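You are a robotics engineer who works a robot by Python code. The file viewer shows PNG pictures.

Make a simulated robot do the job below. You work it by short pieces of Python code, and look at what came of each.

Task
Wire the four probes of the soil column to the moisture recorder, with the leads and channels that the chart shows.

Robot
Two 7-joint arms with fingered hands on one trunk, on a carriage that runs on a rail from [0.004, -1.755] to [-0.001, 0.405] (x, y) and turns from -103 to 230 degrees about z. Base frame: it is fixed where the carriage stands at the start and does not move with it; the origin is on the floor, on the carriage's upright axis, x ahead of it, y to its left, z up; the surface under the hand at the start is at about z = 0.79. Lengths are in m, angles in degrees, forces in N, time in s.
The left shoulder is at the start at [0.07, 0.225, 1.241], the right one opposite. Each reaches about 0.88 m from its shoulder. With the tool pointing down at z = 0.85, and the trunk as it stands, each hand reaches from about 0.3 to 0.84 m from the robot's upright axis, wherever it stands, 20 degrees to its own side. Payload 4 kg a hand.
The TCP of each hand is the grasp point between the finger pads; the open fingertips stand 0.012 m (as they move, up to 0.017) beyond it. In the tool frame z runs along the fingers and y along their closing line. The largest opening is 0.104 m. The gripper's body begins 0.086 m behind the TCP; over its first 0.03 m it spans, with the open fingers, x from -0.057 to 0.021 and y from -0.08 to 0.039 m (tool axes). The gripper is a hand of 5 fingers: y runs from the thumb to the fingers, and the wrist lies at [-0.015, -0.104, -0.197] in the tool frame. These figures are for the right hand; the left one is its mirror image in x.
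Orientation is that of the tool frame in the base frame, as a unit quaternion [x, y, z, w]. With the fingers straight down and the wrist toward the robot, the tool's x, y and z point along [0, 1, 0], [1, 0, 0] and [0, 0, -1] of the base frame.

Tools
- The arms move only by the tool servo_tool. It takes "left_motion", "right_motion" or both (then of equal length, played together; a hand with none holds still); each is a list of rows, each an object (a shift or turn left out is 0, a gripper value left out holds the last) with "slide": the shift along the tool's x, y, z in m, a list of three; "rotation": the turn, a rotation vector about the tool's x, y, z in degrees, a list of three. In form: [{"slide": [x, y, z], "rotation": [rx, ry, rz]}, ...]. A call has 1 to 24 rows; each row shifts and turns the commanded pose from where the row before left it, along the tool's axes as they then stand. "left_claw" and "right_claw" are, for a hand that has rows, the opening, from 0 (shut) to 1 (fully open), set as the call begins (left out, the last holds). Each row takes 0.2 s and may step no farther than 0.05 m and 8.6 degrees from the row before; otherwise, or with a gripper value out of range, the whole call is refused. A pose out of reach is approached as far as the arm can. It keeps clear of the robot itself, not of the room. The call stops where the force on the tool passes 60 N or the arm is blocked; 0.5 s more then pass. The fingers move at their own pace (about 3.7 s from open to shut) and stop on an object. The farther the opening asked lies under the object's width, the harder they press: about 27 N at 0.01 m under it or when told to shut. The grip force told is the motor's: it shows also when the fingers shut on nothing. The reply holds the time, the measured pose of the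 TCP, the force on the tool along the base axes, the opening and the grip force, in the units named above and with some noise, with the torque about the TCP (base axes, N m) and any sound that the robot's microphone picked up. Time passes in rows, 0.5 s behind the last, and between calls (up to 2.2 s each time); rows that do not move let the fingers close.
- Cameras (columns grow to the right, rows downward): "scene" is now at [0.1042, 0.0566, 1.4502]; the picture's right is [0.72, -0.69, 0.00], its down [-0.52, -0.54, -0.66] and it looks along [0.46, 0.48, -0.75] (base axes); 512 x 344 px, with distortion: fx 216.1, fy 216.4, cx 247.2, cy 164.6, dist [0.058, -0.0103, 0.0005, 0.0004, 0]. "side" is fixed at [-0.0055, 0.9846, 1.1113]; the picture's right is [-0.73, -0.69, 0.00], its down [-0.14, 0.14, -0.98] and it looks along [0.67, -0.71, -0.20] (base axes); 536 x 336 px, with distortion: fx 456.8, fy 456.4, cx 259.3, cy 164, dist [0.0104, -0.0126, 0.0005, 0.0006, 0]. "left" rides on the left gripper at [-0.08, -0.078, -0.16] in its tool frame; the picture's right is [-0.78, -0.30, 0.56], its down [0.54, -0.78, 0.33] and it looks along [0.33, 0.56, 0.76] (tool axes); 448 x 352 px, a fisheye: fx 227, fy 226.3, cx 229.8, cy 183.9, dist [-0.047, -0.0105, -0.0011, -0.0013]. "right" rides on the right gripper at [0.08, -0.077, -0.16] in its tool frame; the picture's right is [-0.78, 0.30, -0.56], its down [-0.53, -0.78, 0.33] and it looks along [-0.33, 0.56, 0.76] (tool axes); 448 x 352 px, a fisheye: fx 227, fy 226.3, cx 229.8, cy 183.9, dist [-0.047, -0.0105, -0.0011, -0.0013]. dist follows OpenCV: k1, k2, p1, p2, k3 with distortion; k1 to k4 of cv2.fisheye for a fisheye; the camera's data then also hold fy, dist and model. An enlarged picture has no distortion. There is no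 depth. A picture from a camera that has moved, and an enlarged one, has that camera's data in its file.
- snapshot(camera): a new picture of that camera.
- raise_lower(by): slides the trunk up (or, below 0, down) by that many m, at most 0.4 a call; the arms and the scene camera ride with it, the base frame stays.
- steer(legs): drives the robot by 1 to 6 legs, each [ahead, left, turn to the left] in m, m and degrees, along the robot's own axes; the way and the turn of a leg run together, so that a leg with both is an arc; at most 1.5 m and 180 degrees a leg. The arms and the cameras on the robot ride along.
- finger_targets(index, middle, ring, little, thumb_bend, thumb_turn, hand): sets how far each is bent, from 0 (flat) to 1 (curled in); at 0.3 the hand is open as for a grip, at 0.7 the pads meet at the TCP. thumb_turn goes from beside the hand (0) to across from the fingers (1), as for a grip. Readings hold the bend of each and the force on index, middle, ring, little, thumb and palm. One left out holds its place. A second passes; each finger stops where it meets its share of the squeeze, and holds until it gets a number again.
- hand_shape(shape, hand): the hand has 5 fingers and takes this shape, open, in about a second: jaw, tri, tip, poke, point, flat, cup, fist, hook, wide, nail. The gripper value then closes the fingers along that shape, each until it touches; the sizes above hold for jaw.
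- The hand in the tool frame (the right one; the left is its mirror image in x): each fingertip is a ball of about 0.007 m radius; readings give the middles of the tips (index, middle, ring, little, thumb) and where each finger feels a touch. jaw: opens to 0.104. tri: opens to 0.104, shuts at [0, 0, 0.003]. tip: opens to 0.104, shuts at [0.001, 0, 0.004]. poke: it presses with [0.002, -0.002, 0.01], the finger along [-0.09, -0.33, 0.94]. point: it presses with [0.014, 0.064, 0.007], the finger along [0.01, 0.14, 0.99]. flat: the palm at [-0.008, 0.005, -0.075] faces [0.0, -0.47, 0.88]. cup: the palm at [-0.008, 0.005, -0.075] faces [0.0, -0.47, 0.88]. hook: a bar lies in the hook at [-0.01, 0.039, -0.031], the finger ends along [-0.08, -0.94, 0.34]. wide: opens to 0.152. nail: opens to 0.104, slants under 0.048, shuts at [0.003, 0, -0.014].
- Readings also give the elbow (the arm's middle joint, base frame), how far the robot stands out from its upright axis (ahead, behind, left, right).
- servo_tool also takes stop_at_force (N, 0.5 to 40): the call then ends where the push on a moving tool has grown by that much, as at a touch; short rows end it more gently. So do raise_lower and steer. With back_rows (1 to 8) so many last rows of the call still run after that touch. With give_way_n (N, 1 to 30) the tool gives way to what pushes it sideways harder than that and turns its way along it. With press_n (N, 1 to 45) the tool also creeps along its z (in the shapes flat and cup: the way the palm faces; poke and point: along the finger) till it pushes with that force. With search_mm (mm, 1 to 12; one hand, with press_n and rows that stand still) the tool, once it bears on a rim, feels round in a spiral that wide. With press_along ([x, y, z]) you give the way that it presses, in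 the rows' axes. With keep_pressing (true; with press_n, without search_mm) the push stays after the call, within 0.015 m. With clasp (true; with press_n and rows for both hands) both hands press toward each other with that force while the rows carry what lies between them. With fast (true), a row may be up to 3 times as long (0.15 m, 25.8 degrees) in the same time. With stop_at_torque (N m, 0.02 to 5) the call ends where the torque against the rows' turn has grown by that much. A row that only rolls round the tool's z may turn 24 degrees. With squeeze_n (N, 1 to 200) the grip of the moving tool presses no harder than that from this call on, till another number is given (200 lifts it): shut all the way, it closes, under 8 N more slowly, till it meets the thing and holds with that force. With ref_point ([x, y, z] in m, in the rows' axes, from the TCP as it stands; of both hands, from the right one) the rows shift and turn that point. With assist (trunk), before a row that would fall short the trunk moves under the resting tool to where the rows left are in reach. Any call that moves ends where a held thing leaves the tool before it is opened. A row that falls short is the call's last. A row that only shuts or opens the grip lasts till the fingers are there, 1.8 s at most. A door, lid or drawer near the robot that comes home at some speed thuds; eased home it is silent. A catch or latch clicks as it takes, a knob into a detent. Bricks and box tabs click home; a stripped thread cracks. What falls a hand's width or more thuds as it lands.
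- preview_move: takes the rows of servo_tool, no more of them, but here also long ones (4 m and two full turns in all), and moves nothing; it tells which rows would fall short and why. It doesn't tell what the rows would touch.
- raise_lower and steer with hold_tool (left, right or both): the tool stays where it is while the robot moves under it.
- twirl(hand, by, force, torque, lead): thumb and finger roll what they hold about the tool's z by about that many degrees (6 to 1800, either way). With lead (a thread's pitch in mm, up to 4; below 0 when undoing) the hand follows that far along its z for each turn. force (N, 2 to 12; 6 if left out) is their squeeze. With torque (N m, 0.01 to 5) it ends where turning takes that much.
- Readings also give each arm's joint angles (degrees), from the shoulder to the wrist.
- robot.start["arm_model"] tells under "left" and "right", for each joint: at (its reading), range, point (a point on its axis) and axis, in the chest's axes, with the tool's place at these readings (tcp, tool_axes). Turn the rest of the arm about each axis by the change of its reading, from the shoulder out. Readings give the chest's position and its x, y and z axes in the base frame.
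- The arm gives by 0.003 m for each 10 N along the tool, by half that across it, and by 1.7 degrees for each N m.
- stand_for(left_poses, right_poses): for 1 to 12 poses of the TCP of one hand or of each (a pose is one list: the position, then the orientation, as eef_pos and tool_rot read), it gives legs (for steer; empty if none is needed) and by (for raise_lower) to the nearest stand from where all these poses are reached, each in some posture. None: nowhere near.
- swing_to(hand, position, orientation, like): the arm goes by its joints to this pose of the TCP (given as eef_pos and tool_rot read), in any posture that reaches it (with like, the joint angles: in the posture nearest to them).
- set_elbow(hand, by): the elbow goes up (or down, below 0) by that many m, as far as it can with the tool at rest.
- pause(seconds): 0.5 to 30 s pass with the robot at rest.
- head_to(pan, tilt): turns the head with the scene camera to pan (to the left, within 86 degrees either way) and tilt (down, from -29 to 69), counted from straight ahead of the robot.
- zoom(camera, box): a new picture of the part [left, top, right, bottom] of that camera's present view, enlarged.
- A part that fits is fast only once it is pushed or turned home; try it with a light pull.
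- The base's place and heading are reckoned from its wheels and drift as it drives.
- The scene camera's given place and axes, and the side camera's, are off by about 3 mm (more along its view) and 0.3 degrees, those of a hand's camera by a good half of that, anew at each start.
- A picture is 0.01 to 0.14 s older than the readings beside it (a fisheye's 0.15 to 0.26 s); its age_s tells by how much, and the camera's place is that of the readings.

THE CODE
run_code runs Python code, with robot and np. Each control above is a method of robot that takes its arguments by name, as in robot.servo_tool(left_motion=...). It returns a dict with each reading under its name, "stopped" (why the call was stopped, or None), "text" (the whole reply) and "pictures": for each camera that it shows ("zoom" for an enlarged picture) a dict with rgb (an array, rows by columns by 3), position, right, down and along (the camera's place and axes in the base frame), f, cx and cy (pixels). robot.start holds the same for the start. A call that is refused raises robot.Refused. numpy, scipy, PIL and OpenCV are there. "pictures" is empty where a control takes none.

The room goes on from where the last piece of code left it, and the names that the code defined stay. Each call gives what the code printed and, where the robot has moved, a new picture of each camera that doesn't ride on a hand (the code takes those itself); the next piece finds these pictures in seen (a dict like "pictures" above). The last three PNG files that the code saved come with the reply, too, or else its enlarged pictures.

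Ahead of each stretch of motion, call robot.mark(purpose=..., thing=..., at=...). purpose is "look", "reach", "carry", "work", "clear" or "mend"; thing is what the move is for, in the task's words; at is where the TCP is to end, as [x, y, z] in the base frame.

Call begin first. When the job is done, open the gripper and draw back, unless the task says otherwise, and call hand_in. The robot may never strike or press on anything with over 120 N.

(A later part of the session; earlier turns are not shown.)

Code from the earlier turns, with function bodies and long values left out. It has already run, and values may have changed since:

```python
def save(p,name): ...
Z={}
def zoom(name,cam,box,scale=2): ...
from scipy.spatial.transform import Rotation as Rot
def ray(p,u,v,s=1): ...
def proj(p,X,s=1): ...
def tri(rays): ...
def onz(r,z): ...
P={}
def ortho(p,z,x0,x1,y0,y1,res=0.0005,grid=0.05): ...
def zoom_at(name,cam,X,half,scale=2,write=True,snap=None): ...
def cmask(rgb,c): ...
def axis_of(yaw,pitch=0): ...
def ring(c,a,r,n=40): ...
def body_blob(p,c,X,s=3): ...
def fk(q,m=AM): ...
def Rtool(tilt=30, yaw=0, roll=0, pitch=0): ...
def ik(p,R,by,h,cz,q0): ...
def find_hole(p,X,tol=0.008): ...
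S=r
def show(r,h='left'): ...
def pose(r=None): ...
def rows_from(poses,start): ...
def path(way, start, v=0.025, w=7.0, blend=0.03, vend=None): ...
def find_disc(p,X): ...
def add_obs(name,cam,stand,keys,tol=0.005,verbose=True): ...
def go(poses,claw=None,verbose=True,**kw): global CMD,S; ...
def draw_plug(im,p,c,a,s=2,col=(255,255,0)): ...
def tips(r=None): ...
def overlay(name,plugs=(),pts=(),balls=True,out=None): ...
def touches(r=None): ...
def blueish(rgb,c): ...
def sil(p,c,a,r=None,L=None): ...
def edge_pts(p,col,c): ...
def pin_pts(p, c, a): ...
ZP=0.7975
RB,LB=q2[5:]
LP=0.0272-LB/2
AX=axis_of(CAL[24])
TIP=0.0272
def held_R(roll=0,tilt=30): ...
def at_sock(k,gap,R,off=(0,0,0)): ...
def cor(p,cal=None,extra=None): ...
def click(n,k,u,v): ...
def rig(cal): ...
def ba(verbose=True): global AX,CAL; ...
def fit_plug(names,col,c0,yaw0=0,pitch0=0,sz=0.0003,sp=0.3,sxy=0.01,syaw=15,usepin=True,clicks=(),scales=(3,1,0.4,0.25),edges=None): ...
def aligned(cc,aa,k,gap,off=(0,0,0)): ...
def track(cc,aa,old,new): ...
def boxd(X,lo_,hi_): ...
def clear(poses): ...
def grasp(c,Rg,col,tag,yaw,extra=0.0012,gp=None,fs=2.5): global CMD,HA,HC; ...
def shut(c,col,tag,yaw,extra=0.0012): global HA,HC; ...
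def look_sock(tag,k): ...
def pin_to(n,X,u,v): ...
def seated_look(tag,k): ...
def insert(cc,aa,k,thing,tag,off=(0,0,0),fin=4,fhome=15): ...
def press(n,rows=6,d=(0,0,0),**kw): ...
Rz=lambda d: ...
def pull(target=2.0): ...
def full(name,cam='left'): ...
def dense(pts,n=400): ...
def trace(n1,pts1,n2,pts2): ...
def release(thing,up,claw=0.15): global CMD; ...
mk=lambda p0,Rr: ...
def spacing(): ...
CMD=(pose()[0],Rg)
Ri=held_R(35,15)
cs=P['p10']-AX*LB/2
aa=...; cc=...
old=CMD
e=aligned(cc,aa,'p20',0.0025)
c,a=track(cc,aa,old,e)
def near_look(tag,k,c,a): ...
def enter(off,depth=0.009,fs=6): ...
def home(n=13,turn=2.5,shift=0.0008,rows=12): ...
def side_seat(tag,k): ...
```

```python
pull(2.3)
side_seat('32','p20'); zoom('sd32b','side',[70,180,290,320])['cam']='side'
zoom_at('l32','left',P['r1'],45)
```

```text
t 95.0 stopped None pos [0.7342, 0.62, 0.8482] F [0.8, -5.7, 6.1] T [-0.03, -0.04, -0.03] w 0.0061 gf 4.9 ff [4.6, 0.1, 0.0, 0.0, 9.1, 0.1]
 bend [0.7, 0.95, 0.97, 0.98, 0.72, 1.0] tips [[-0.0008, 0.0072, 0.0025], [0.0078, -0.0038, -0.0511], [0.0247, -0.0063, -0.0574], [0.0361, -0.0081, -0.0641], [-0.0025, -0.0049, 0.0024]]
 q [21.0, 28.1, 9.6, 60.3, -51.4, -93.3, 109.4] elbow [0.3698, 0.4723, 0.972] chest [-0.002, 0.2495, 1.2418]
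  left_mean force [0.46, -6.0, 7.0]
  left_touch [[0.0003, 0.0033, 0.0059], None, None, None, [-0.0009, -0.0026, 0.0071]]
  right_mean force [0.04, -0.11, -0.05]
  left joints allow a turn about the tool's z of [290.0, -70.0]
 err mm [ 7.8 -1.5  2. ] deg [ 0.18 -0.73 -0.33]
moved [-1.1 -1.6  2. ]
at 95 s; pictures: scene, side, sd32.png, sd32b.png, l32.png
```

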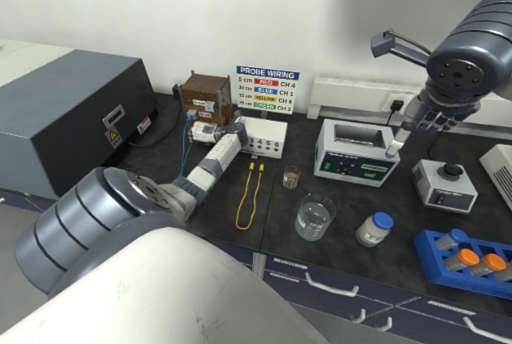

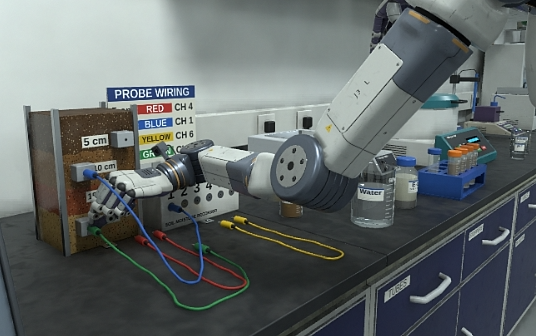

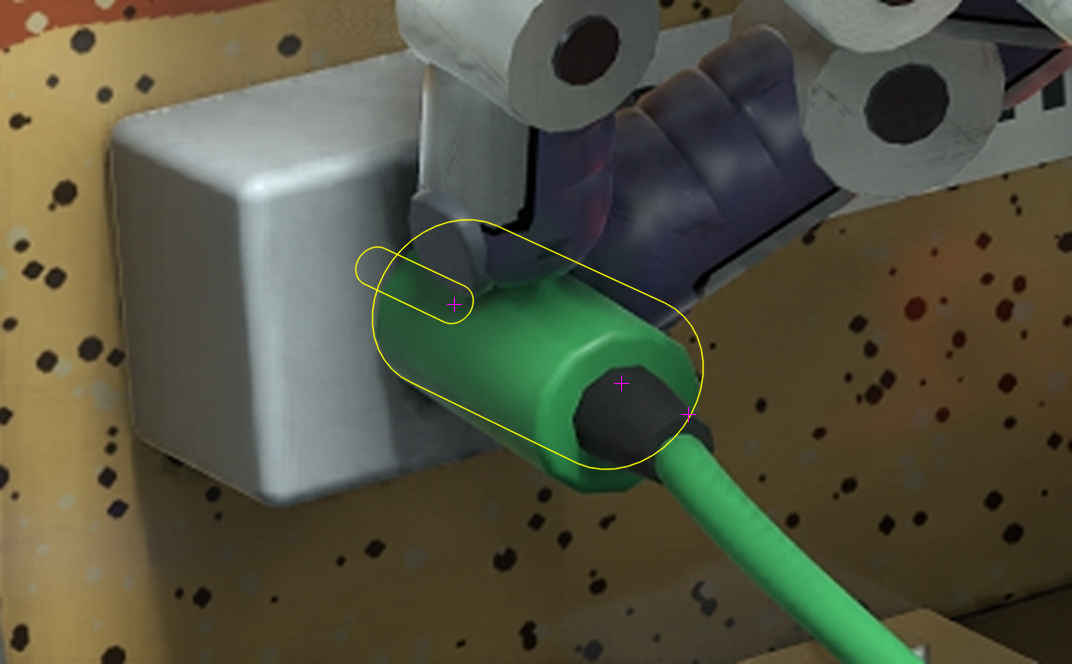

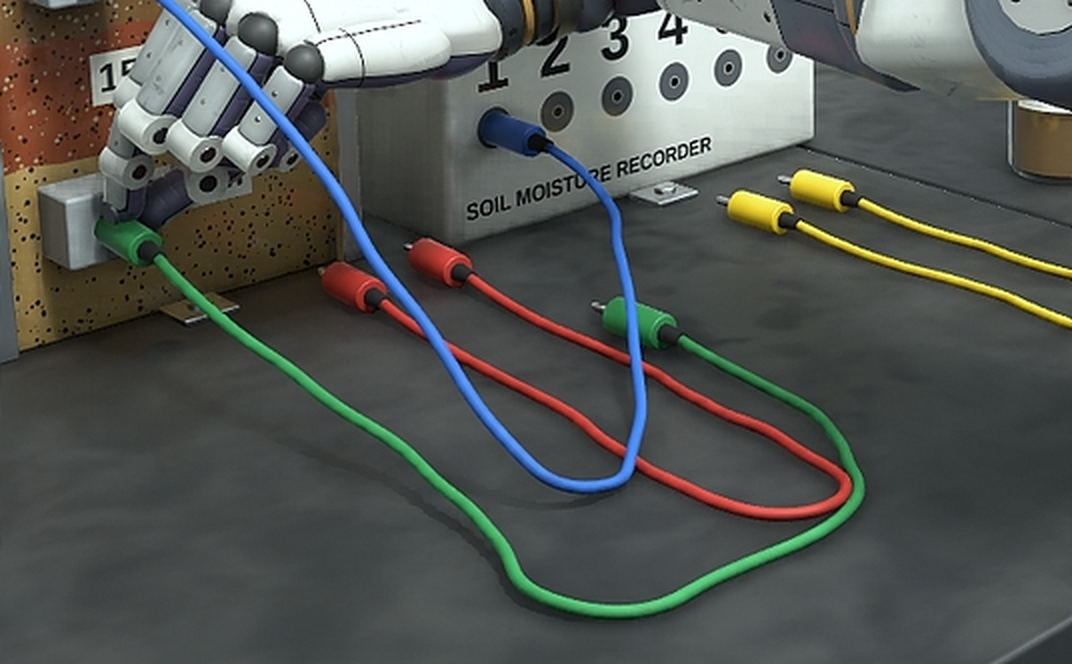

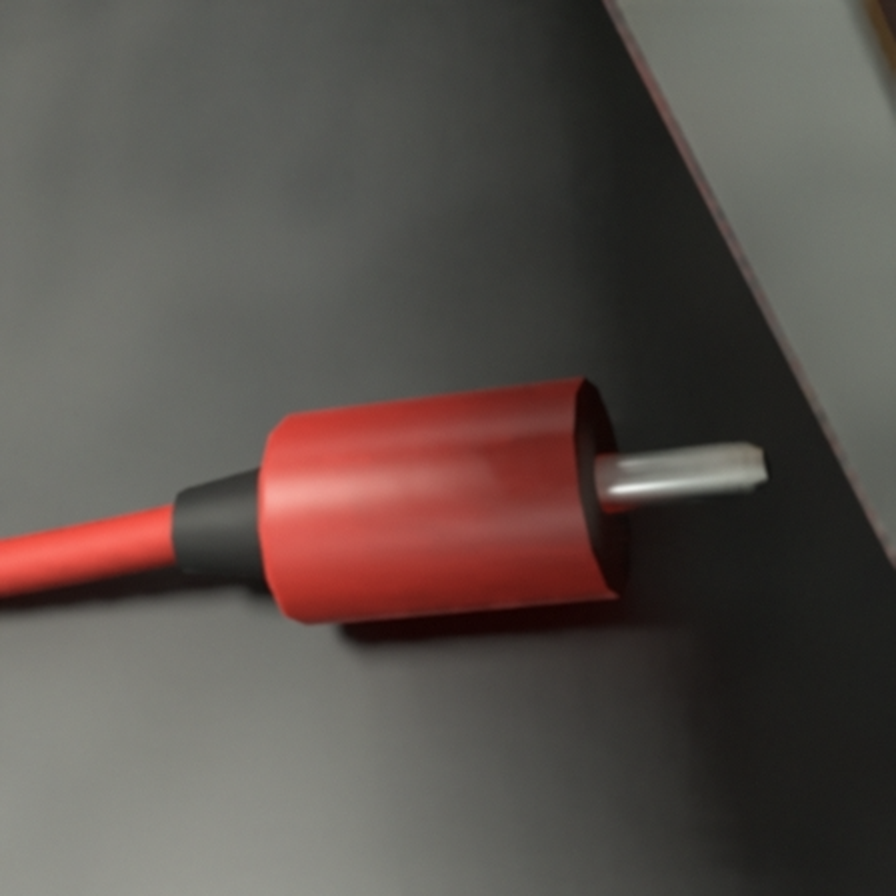

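```python
robot.mark(purpose='mend',thing='green lead plug in the 20 cm probe',at=[0.729,0.625,0.844])
p0,Rr=CMD; zv=Rr[:,2]-AX*(Rr[:,2]@AX); zv/=np.linalg.norm(zv)
go([(p0-zv*d,Rr) for d in (0.003,0.0055,0.0055)],claw=0.19,squeeze_n=9); print(spacing(),tips())
side_seat('33','p20'); overlay('sd33',[(P['p20']-AX*LB/2,AX)],[P['p20']-AX*LB])
```

```text
t 96.0 stopped None pos [0.734, 0.6196, 0.8506] F [0.5, 0.9, -0.2] T [-0.02, -0.02, -0.04] w 0.0184 gf 0.1 ff [0.0, 0.0, 0.0, 0.0, 0.0, 0.0]
 bend [0.61, 0.93, 0.95, 0.96, 0.62, 1.0] tips [[0.0006, 0.0164, 0.0048], [0.0083, -0.0041, -0.0478], [0.025, -0.0069, -0.0547], [0.037, -0.0082, -0.0616], [-0.0001, -0.0184, 0.0029]]
 q [21.0, 28.1, 9.6, 60.5, -51.4, -93.8, 109.0] elbow [0.372, 0.4766, 0.9702] chest [-0.0004, 0.2508, 1.2417]
  left joints allow a turn about the tool's z of [290.0, -70.0]
 err mm [ 7.6  1.3 -0. ] deg [ 0.15 -0.44 -0.12]
0.0348 [[0.7325 0.6358 0.856 ]
 [0.7371 0.6063 0.8379]]
at 96 s; pictures: scene, side, sd33.png
```

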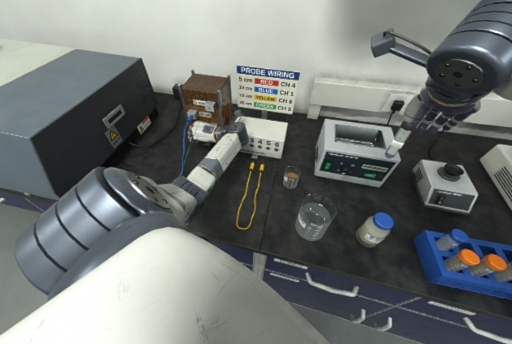

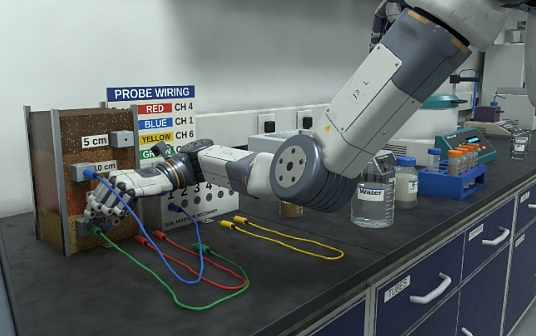

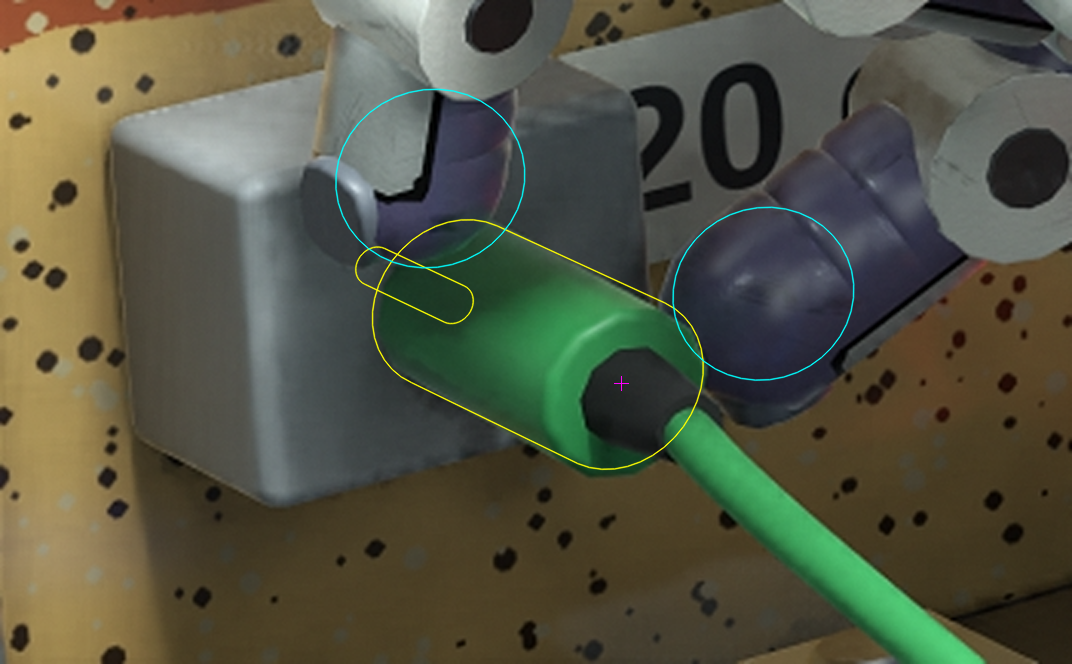

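```python
CMD=pose(); p0,Rr=CMD; d=np.array([-0.005,0.007,-0.0064])
go([(p0+d*f,Rr) for f in (0.4,0.8,1)],verbose=False)
go([CMD]*2,claw=0.0,squeeze_n=12); print(touches())
side_seat('34','p20')
robot.mark(purpose='work',thing='green lead plug in the 20 cm probe, light pull',at=pose()[0].tolist())
pull(3.5)
side_seat('35','p20')
```

```text
t 99.1 stopped None pos [0.7282, 0.6275, 0.8432] F [1.9, -0.2, 0.0] T [0.0, 0.05, -0.05] w 0.0079 gf 12.0 ff [11.4, 0.0, 0.1, 0.0, 12.7, 0.0]
 bend [0.67, 1.0, 1.0, 1.0, 0.65, 1.0] tips [[-0.0009, 0.0089, 0.0043], [0.0076, -0.0033, -0.0581], [0.0255, -0.005, -0.0656], [0.0376, -0.0062, -0.0703], [0.0001, -0.0136, 0.0029]]
 q [19.4, 28.3, 10.3, 61.3, -51.0, -93.3, 109.3] elbow [0.3629, 0.4798, 0.9688] chest [0.0007, 0.2499, 1.241]
  left_mean force [0.42, -0.27, 0.25]
  left_touch [[-0.0007, 0.0044, 0.0023], None, None, None, [0.0, -0.0087, 0.002]]
  right_mean force [-0.18, 0.09, -0.08]
  left joints allow a turn about the tool's z of [140.0, -70.0]
 err mm [-0.8  0.9 -1. ] deg [-0.    0.11  0.03]
[array([0.7289, 0.6324, 0.8441]), array([0.7298, 0.6216, 0.8367])]
t 100.2 stopped None pos [0.7277, 0.6278, 0.8433] F [4.4, -0.4, 0.8] T [0.0, 0.01, -0.02] w 0.008 gf 12.0 ff [11.4, 0.0, 0.0, 0.0, 12.7, 0.0]
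 bend [0.68, 1.0, 1.0, 1.0, 0.65, 1.0] tips [[-0.0009, 0.0089, 0.0043], [0.0077, -0.0018, -0.0594], [0.0248, -0.0053, -0.0657], [0.0376, -0.005, -0.0698], [0.0001, -0.0136, 0.0029]]
 q [19.2, 28.3, 10.4, 61.6, -51.0, -93.3, 109.3] elbow [0.3637, 0.4804, 0.9672] chest [0.001, 0.2499, 1.241]
  left_mean force [3.91, -0.6, -0.15]
  left_touch [[-0.0015, 0.0052, 0.0025], None, None, None, [-0.0008, -0.0091, 0.0025]]
  right_mean force [0.42, 0.02, -0.04]
  left joints allow a turn about the tool's z of [290.0, -80.0]
 err mm [-0.4  1.2 -0.9] deg [-0.    0.11  0.03]
moved [-0.5  0.3  0.1]
at 100 s; pictures: scene, side, sd34.png, sd35.png
```

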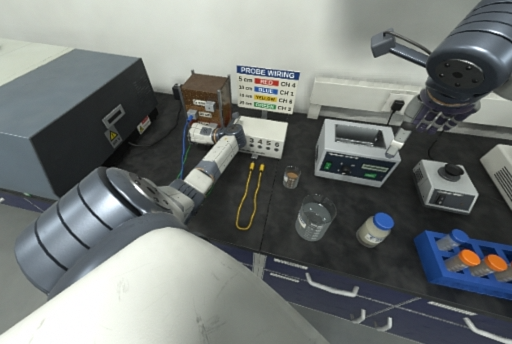

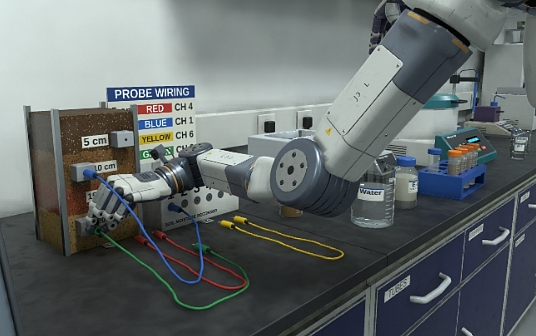

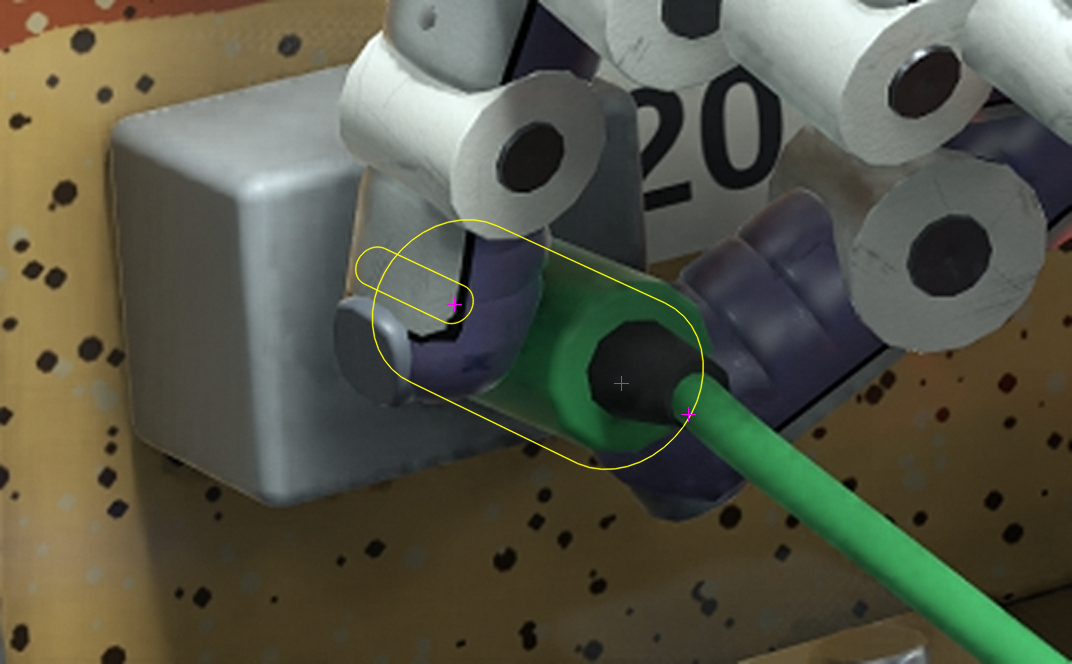

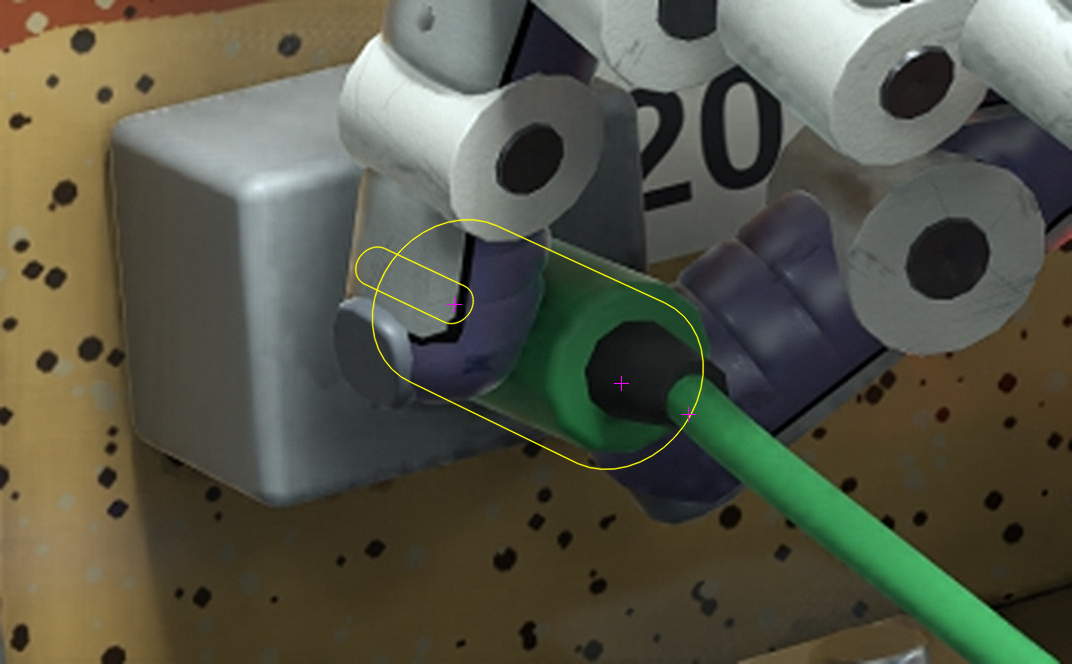

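```python
Z['sd32b']['cam']='side'
cr1=np.r_[P['r1'][:2],ZP]
Rg=Rtool(14,-3,0); GP=np.array([0.0005,-0.0003,0.0045]); g=cr1-Rg@GP; pre=g+[-0.002,0,0.018]
p0,Rr=pose(); up=-zv*0.024+np.array([-0.012,0,0])
mk=lambda p0,Rr: path([(p0+up,Rr),(pre+[-0.012,0.004,0.024],Rg),(pre,Rg)],(p0,Rr),v=0.016,w=6,blend=0.02)
assert clear(mk(p0,Rr)[1:]+[(g,Rg)])>0.006
release('green lead plug in the 20 cm probe',up,0.2)
robot.mark(purpose='reach',thing='red lead plug',at=g.tolist())
go(mk(*CMD)); print(spacing())
zoom_at('l36','left',cr1+[0,0,0.006],46); c,a,q=fit_plug('l36','r',cr1,-4,syaw=4,sxy=0.003); overlay('l36',[(c,a)])
zoom_at('sd36','side',cr1+[0,0,0.01],35); overlay('sd36',[(c,a)])
side_seat('36b','p20')
```

```text
[(('knuck', 'p15'), 0.014), (('knuck', 'p10'), 0.027), (('cuff', 'p15'), 0.028), (('wrist', 'rec'), 0.029)]
t 101.9 stopped None pos [0.7289, 0.6274, 0.8441] F [0.4, 0.3, -1.0] T [0.03, -0.01, 0.03] w 0.0204 gf 0.0 ff [0.0, 0.1, 0.0, 0.1, 0.0, 0.1]
 bend [0.61, 0.93, 0.96, 0.96, 0.62, 1.0] tips [[-0.0005, 0.0178, 0.0041], [0.0094, -0.0046, -0.0465], [0.0253, -0.0068, -0.0558], [0.0358, -0.0079, -0.0632], [0.0001, -0.0186, 0.0036]]
 q [19.9, 28.2, 10.2, 60.6, -51.2, -93.1, 109.6] elbow [0.3683, 0.4807, 0.9671] chest [0.0002, 0.2511, 1.2408]
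  left joints allow a turn about the tool's z of [140.0, -70.0]
 err mm [-1.6  0.8 -0.1] deg [-0.02  0.07  0.14]
t 104.6 stopped None pos [0.7205, 0.5398, 0.8182] F [-0.5, 0.6, 0.0] T [0.02, -0.04, 0.0] w 0.0204 gf 0.0 ff [0.0, 0.0, 0.0, 0.0, 0.1, 0.0]
 bend [0.61, 0.93, 0.95, 0.96, 0.62, 1.0] tips [[-0.0005, 0.0178, 0.0041], [0.0094, -0.0046, -0.0465], [0.0253, -0.0068, -0.0558], [0.0358, -0.0079, -0.0632], [0.0001, -0.0186, 0.0036]]
 q [16.3, 22.1, 24.2, 80.3, -25.0, -91.8, 91.5] elbow [0.3378, 0.4623, 0.9458] chest [0.0001, 0.2512, 1.2404]
  left joints allow a turn about the tool's z of [110.0, -110.0]
 err mm [-0.4 -1.  -1.8] deg [0.24 0.33 0.14]
0.0364
plug [0.7229 0.5407 0.7976] yaw -2.9 pitch 0.0 inl [0.48] [8] cost 22.2
at 105 s; pictures: scene, side, l36.png, sd36.png, sd36b.png
```

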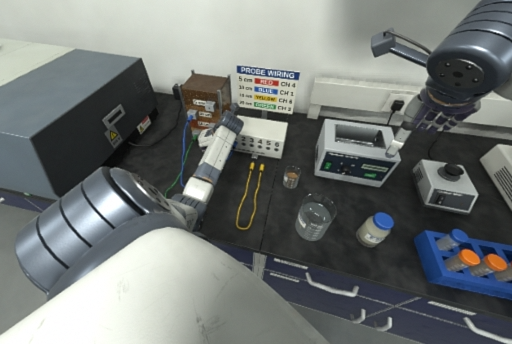

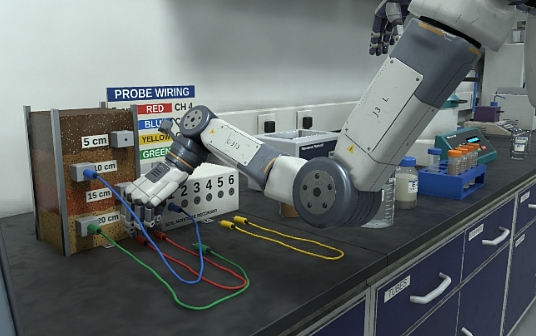

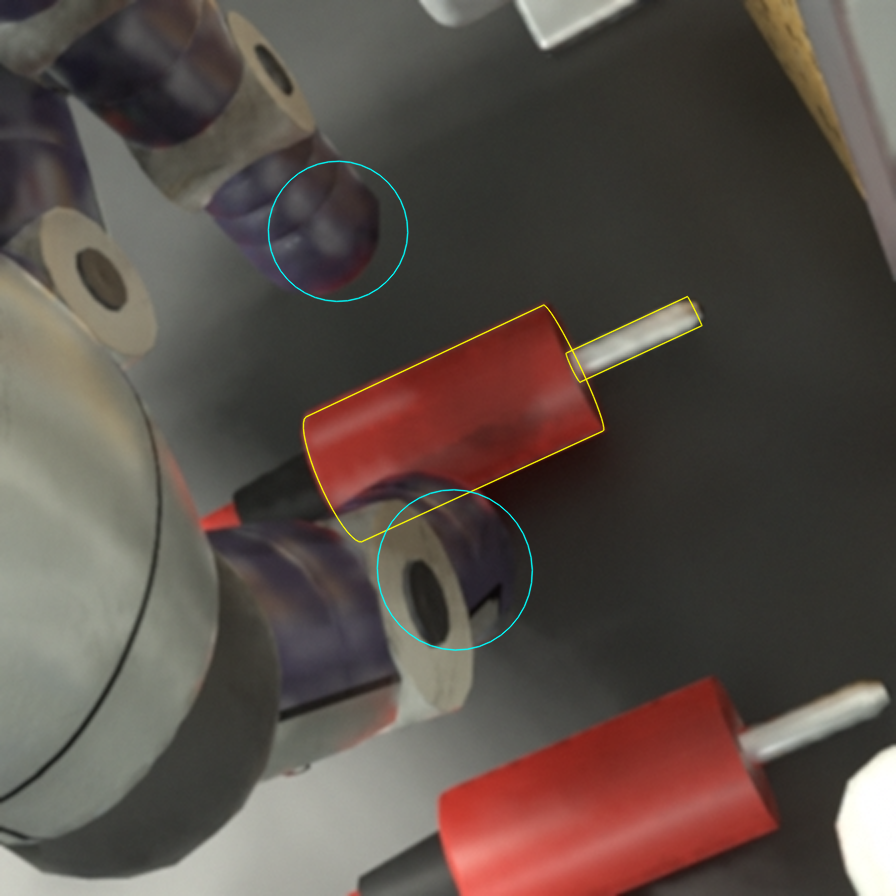

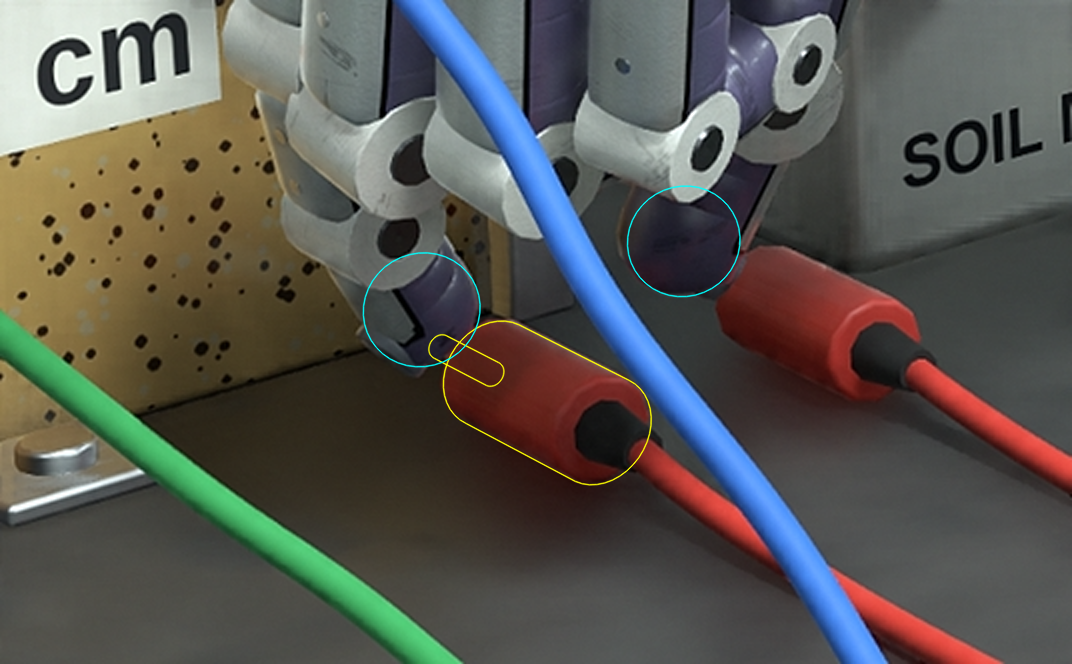

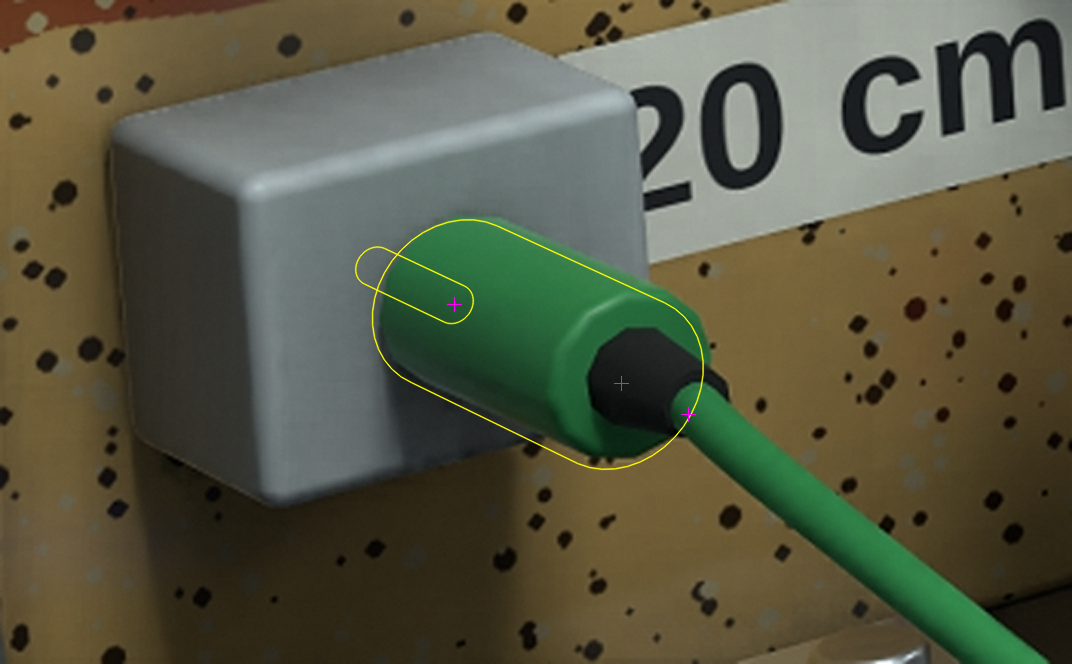

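```python
Rg=Rtool(13,-2,0)
ok=grasp(c,Rg,'r','37',-2,fs=3.0,extra=0.0025)
zoom_at('sd37','side',c+[0,0,0.004],28); overlay('sd37',[])
for ro in (0,15,25,35):
    R=held_R(ro,13); print(ro,ik(at_sock('p5',-LP,R)[0],Rz(3)@R,0.25,-32.1,1.241,np.array(S['left_joint angles'])))
```

```text
t 107.2 stopped stopped in row 10 (left hand): the force on the tool changed by as much as was asked; the commanded pose now lies on the row's line, as far along as the tool got pos [0.7227, 0.5418, 0.8026] F [0.5, 0.5, -0.2] T [0.02, -0.02, 0.0] w 0.0204 gf 0.0 ff [0.0, 0.0, 0.1, 0.0, 0.1, 0.1]
 bend [0.61, 0.93, 0.95, 0.96, 0.62, 1.0] tips [[-0.0005, 0.0178, 0.0041], [0.0094, -0.0046, -0.0465], [0.0253, -0.0068, -0.0558], [0.0358, -0.0079, -0.0632], [0.0001, -0.0186, 0.0036]]
 q [16.7, 21.9, 24.3, 77.0, -25.3, -89.8, 92.7] elbow [0.3421, 0.4588, 0.9475] chest [-0.0, 0.2511, 1.2404]
  left joints allow a turn about the tool's z of [110.0, -100.0]
  stopped in row 10 (left hand) the force on the tool changed by as much as was asked; the commanded pose now lies on the row's line, as far along as the tool got
 err mm [0.3 0.8 4.7] deg [ 0.03 -0.21 -0.3 ]
touch z 0.00046765430331230373
t 108.6 stopped None pos [0.7226, 0.5414, 0.8023] F [-0.5, -1.3, 4.1] T [-0.07, 0.06, 0.04] w 0.0072 gf 11.8 ff [10.4, 0.0, 0.0, 0.1, 14.3, 0.0]
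 bend [0.68, 0.97, 0.99, 1.0, 0.66, 1.0] tips [[-0.0045, 0.0084, 0.0039], [0.0091, -0.0032, -0.053], [0.0255, -0.0074, -0.0614], [0.0358, -0.0067, -0.0677], [0.0005, -0.0141, 0.0027]]
 q [16.6, 21.8, 24.4, 77.0, -25.2, -89.5, 92.8] elbow [0.3403, 0.4592, 0.9461] chest [-0.002, 0.2495, 1.2413]
  left_mean force [-0.41, -1.35, 3.58]
  left_touch [[-0.0035, 0.004, 0.0051], None, None, None, [0.0014, -0.011, 0.005]]
  right_mean force [-0.14, -0.08, -0.06]
  left joints allow a turn about the tool's z of [110.0, -100.0]
 err mm [-0.1 -0.4  2.2] deg [-0.   -0.11  0.  ]
[array([0.7273, 0.5452, 0.7981]), array([0.7219, 0.5304, 0.7971])]
plug [0.7245 0.5383 0.7976] yaw -9.3 pitch 0.0 inl [0.44] [8] cost 23.2
[-0.0008 -0.0031  0.005 ] [-0.9659 -0.1223  0.2282]
0 (array([  37.8263,   21.9156,   29.7664,   84.6438,  -44.6055, -111.1473,   77.5806]), np.float64(0.0024837119233579257), array([0.4247, 0.4098, 1.0053]), array([0.6896, 0.4377, 1.1838]))
15 (array([  35.0548,   20.6019,   22.9164,   82.8065,  -55.106 , -107.819 ,   80.3698]), np.float64(0.0023372665789261784), array([0.4126, 0.4066, 0.9932]), array([0.6923, 0.3915, 1.1493]))
25 (array([  33.2079,   20.3854,   18.4105,   80.3808,  -61.7127, -106.2179,   82.9033]), np.float64(0.002357867287234115), array([0.4052, 0.4082, 0.9865]), array([0.6937, 0.3663, 1.12  ]))
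35 (array([  31.5321,   20.6645,   13.9729,   77.0351,  -68.0018, -105.2337,   85.7903]), np.float64(0.0025009583762557186), array([0.3992, 0.4121, 0.9814]), array([0.6948, 0.3466, 1.0868]))
at 109 s; pictures: scene, side, l37.png, sd37.png
```

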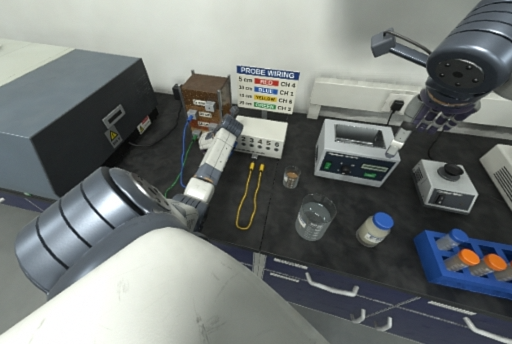

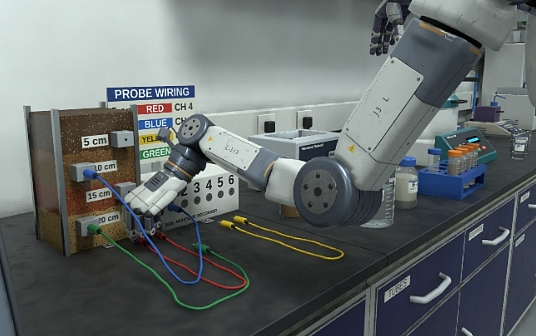

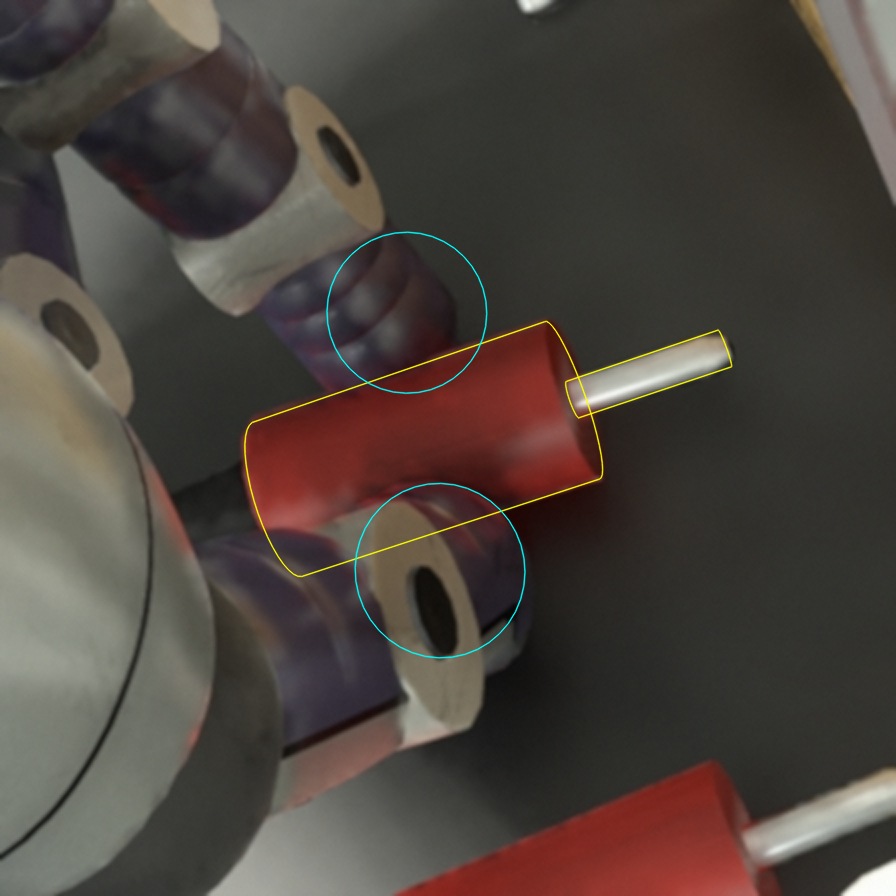

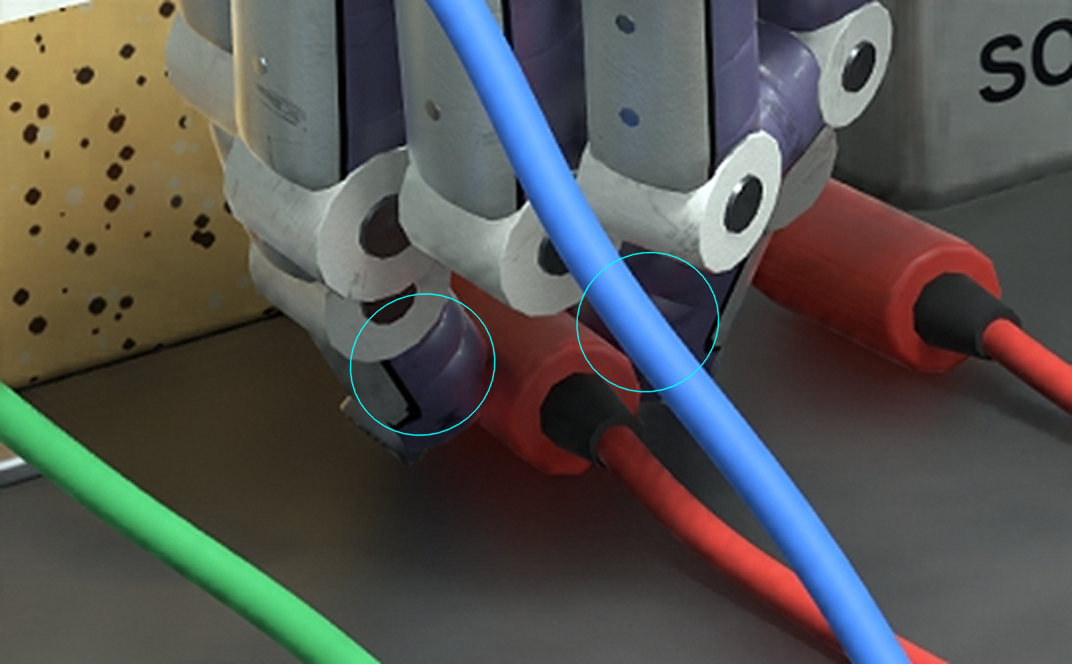

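```python
Ri=held_R(18,13); e=at_sock('p5',0.010,Ri)
robot.mark(purpose='carry',thing='red lead plug to the 5 cm probe',at=at_sock('p5',-LP,Ri)[0].tolist())
CMD=(pose()[0]-[0,0,0.0022],CMD[1]); p0,Rr=CMD
ps=[(p0+[0,0,0.005],Rr),(p0+[-0.002,0,0.013],Rr)]
ps+=path([(p0+[-0.028,0.003,0.05],Rtool(13,0,3)),(e[0]+[-0.014,0,-0.012],Ri),e],ps[-1],v=0.016,w=5,blend=0.025)
assert clear(ps+[at_sock('p5',-LP-0.002,Rz(3)@Ri)])>0.006
t=robot.preview_move(left_motion=rows_from(ps+[at_sock('p5',-LP-0.005,Rz(3)@Ri)],CMD))['text']; print(t)
assert t.startswith('every')
go(ps)
c,a=look_sock('38','p5')
```

```text
[(('knuck', 'p15'), 0.014), (('knuck', 'col'), 0.027), (('knuck', 'rec'), 0.031), (('cuff', 'p15'), 0.032)]
every row is in reach
left fingertips at the last pose, as now bent (base frame): [[0.738, 0.56, 0.996], [0.716, 0.528, 1.041], [0.699, 0.52, 1.043], [0.687, 0.517, 1.046], [0.738, 0.538, 0.989]]
t 112.2 stopped None pos [0.7081, 0.5502, 0.9962] F [-0.7, -0.9, -0.1] T [-0.01, 0.0, 0.03] w 0.0078 gf 5.5 ff [5.4, 0.1, 0.0, 0.0, 5.3, 0.0]
 bend [0.66, 1.0, 1.0, 1.0, 0.65, 1.0] tips [[-0.001, 0.0089, 0.0043], [0.0094, -0.0031, -0.0576], [0.0252, -0.0042, -0.0652], [0.0375, -0.006, -0.0691], [-0.0003, -0.0146, 0.003]]
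 q [33.1, 12.9, 29.6, 90.3, -64.0, -100.8, 72.9] elbow [0.3888, 0.372, 0.9765] chest [-0.0013, 0.2503, 1.241]
  left_touch [[-0.0005, 0.0063, 0.0041], None, None, None, [0.0005, -0.0077, 0.0041]]
  left joints allow a turn about the tool's z of [300.0, -110.0]
 err mm [1.7 0.7 0.2] deg [-0.16  0.12 -0.01]
at 113 s; pictures: scene, side, l38.png, sd38.png
```

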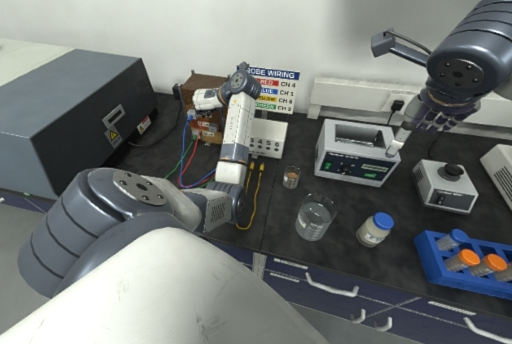

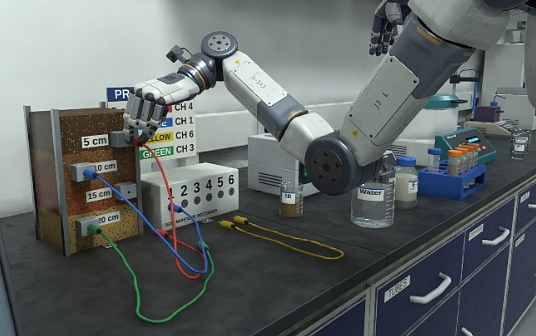

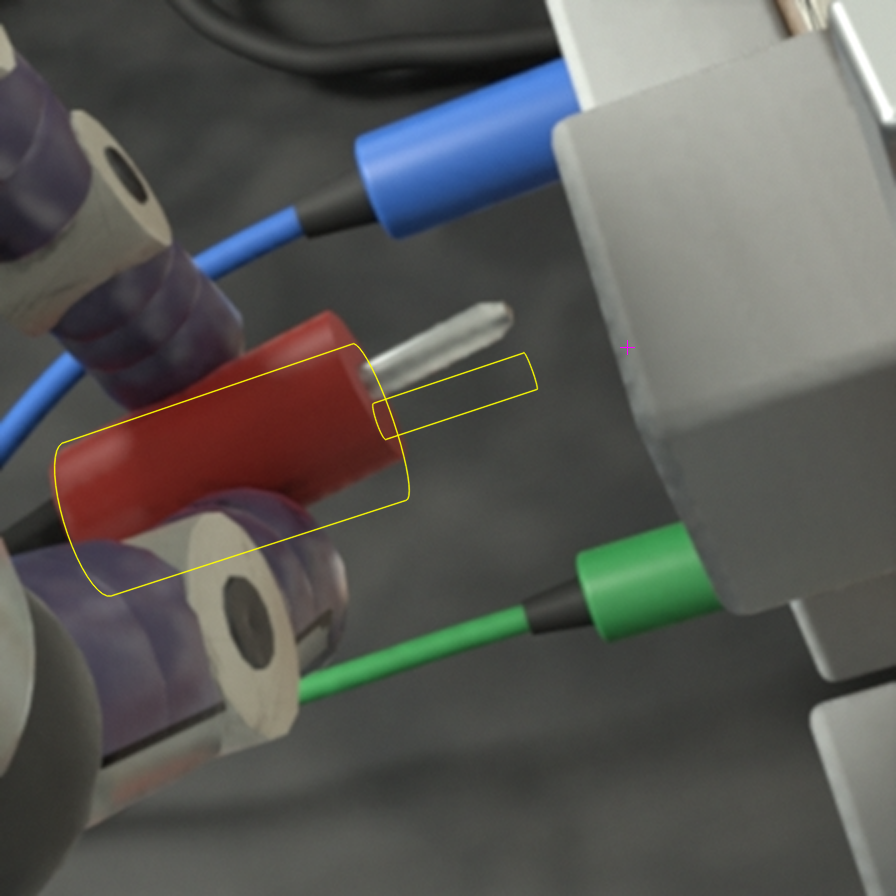

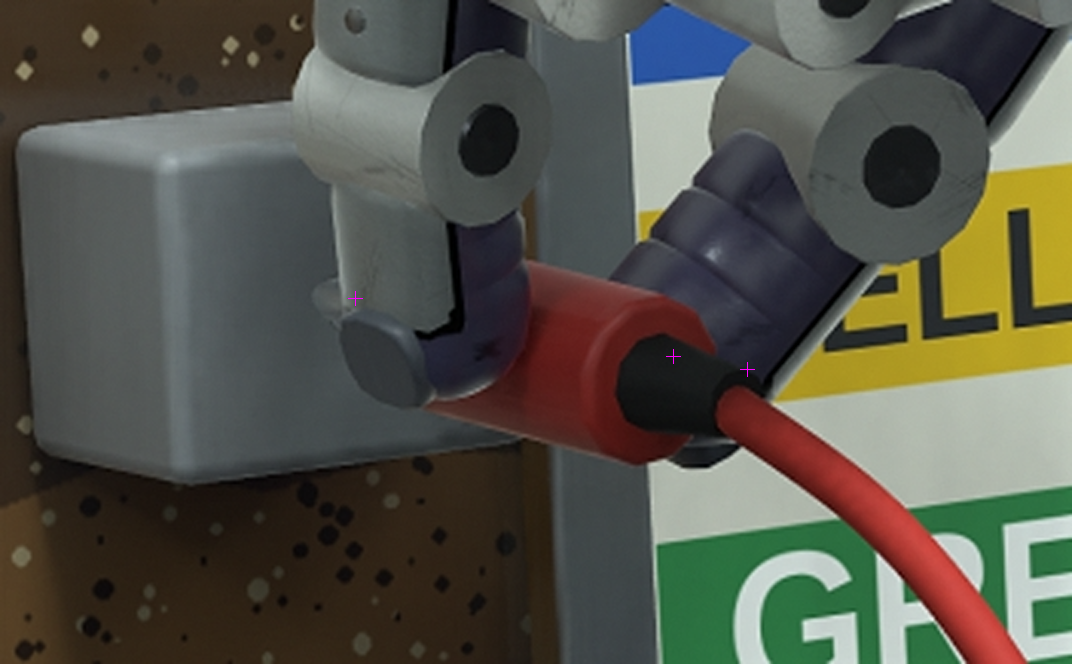

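```python
L=cor(Z['l38'])
for k,uv,dz in [('p10',(299,222),-0.0009),('p20',(527,620),0.0005)]: print(k,proj(L,P[k]-AX*(LB/2+0.0243)+[0,-0.001,dz],2),uv)
Z['sd38']['cx']-=2.2; Z['sd38']['cy']+=2.1
cc,aa,q=fit_plug(['l38','sd38'],'r',c,7,4,sz=0.002,sp=8,clicks=[('sd38',-LB/2,655,383),('sd38',-0.0243,742,409),('l38',TIP,511,312)],edges={'sd38':[428,411,520,434,620,460,528,260,590,275,655,292]})
overlay('l38',[(cc,aa),(P['p10']-AX*LB/2,AX),(P['p20']-AX*LB/2,AX)],[P['p5']],balls=False)
overlay('sd38',[(cc,aa)],[P['p5'],cc-aa*LB/2,cc-aa*0.0243],balls=False)
print('tip-sock',(cc+aa*TIP-P['p5'])*1000,'c-pred',(cc-c)*1000)
zoom('sd38b','side',[60,130,300,330])['cam']='side'
```

```text
p10 [[299.702  210.2525]] (299, 222)
p20 [[528.3099 611.1918]] (527, 620)
plug [0.7102 0.5516 0.9903] yaw 6.3 pitch 4.4 inl [0.25 1.  ] [8, 0] cost 12.7
tip-sock [-8.7147  6.1226  1.7824] c-pred [-0.2011  2.6486 -0.5236]
at 113 s; pictures: l38.png, sd38.png, sd38b.png
```

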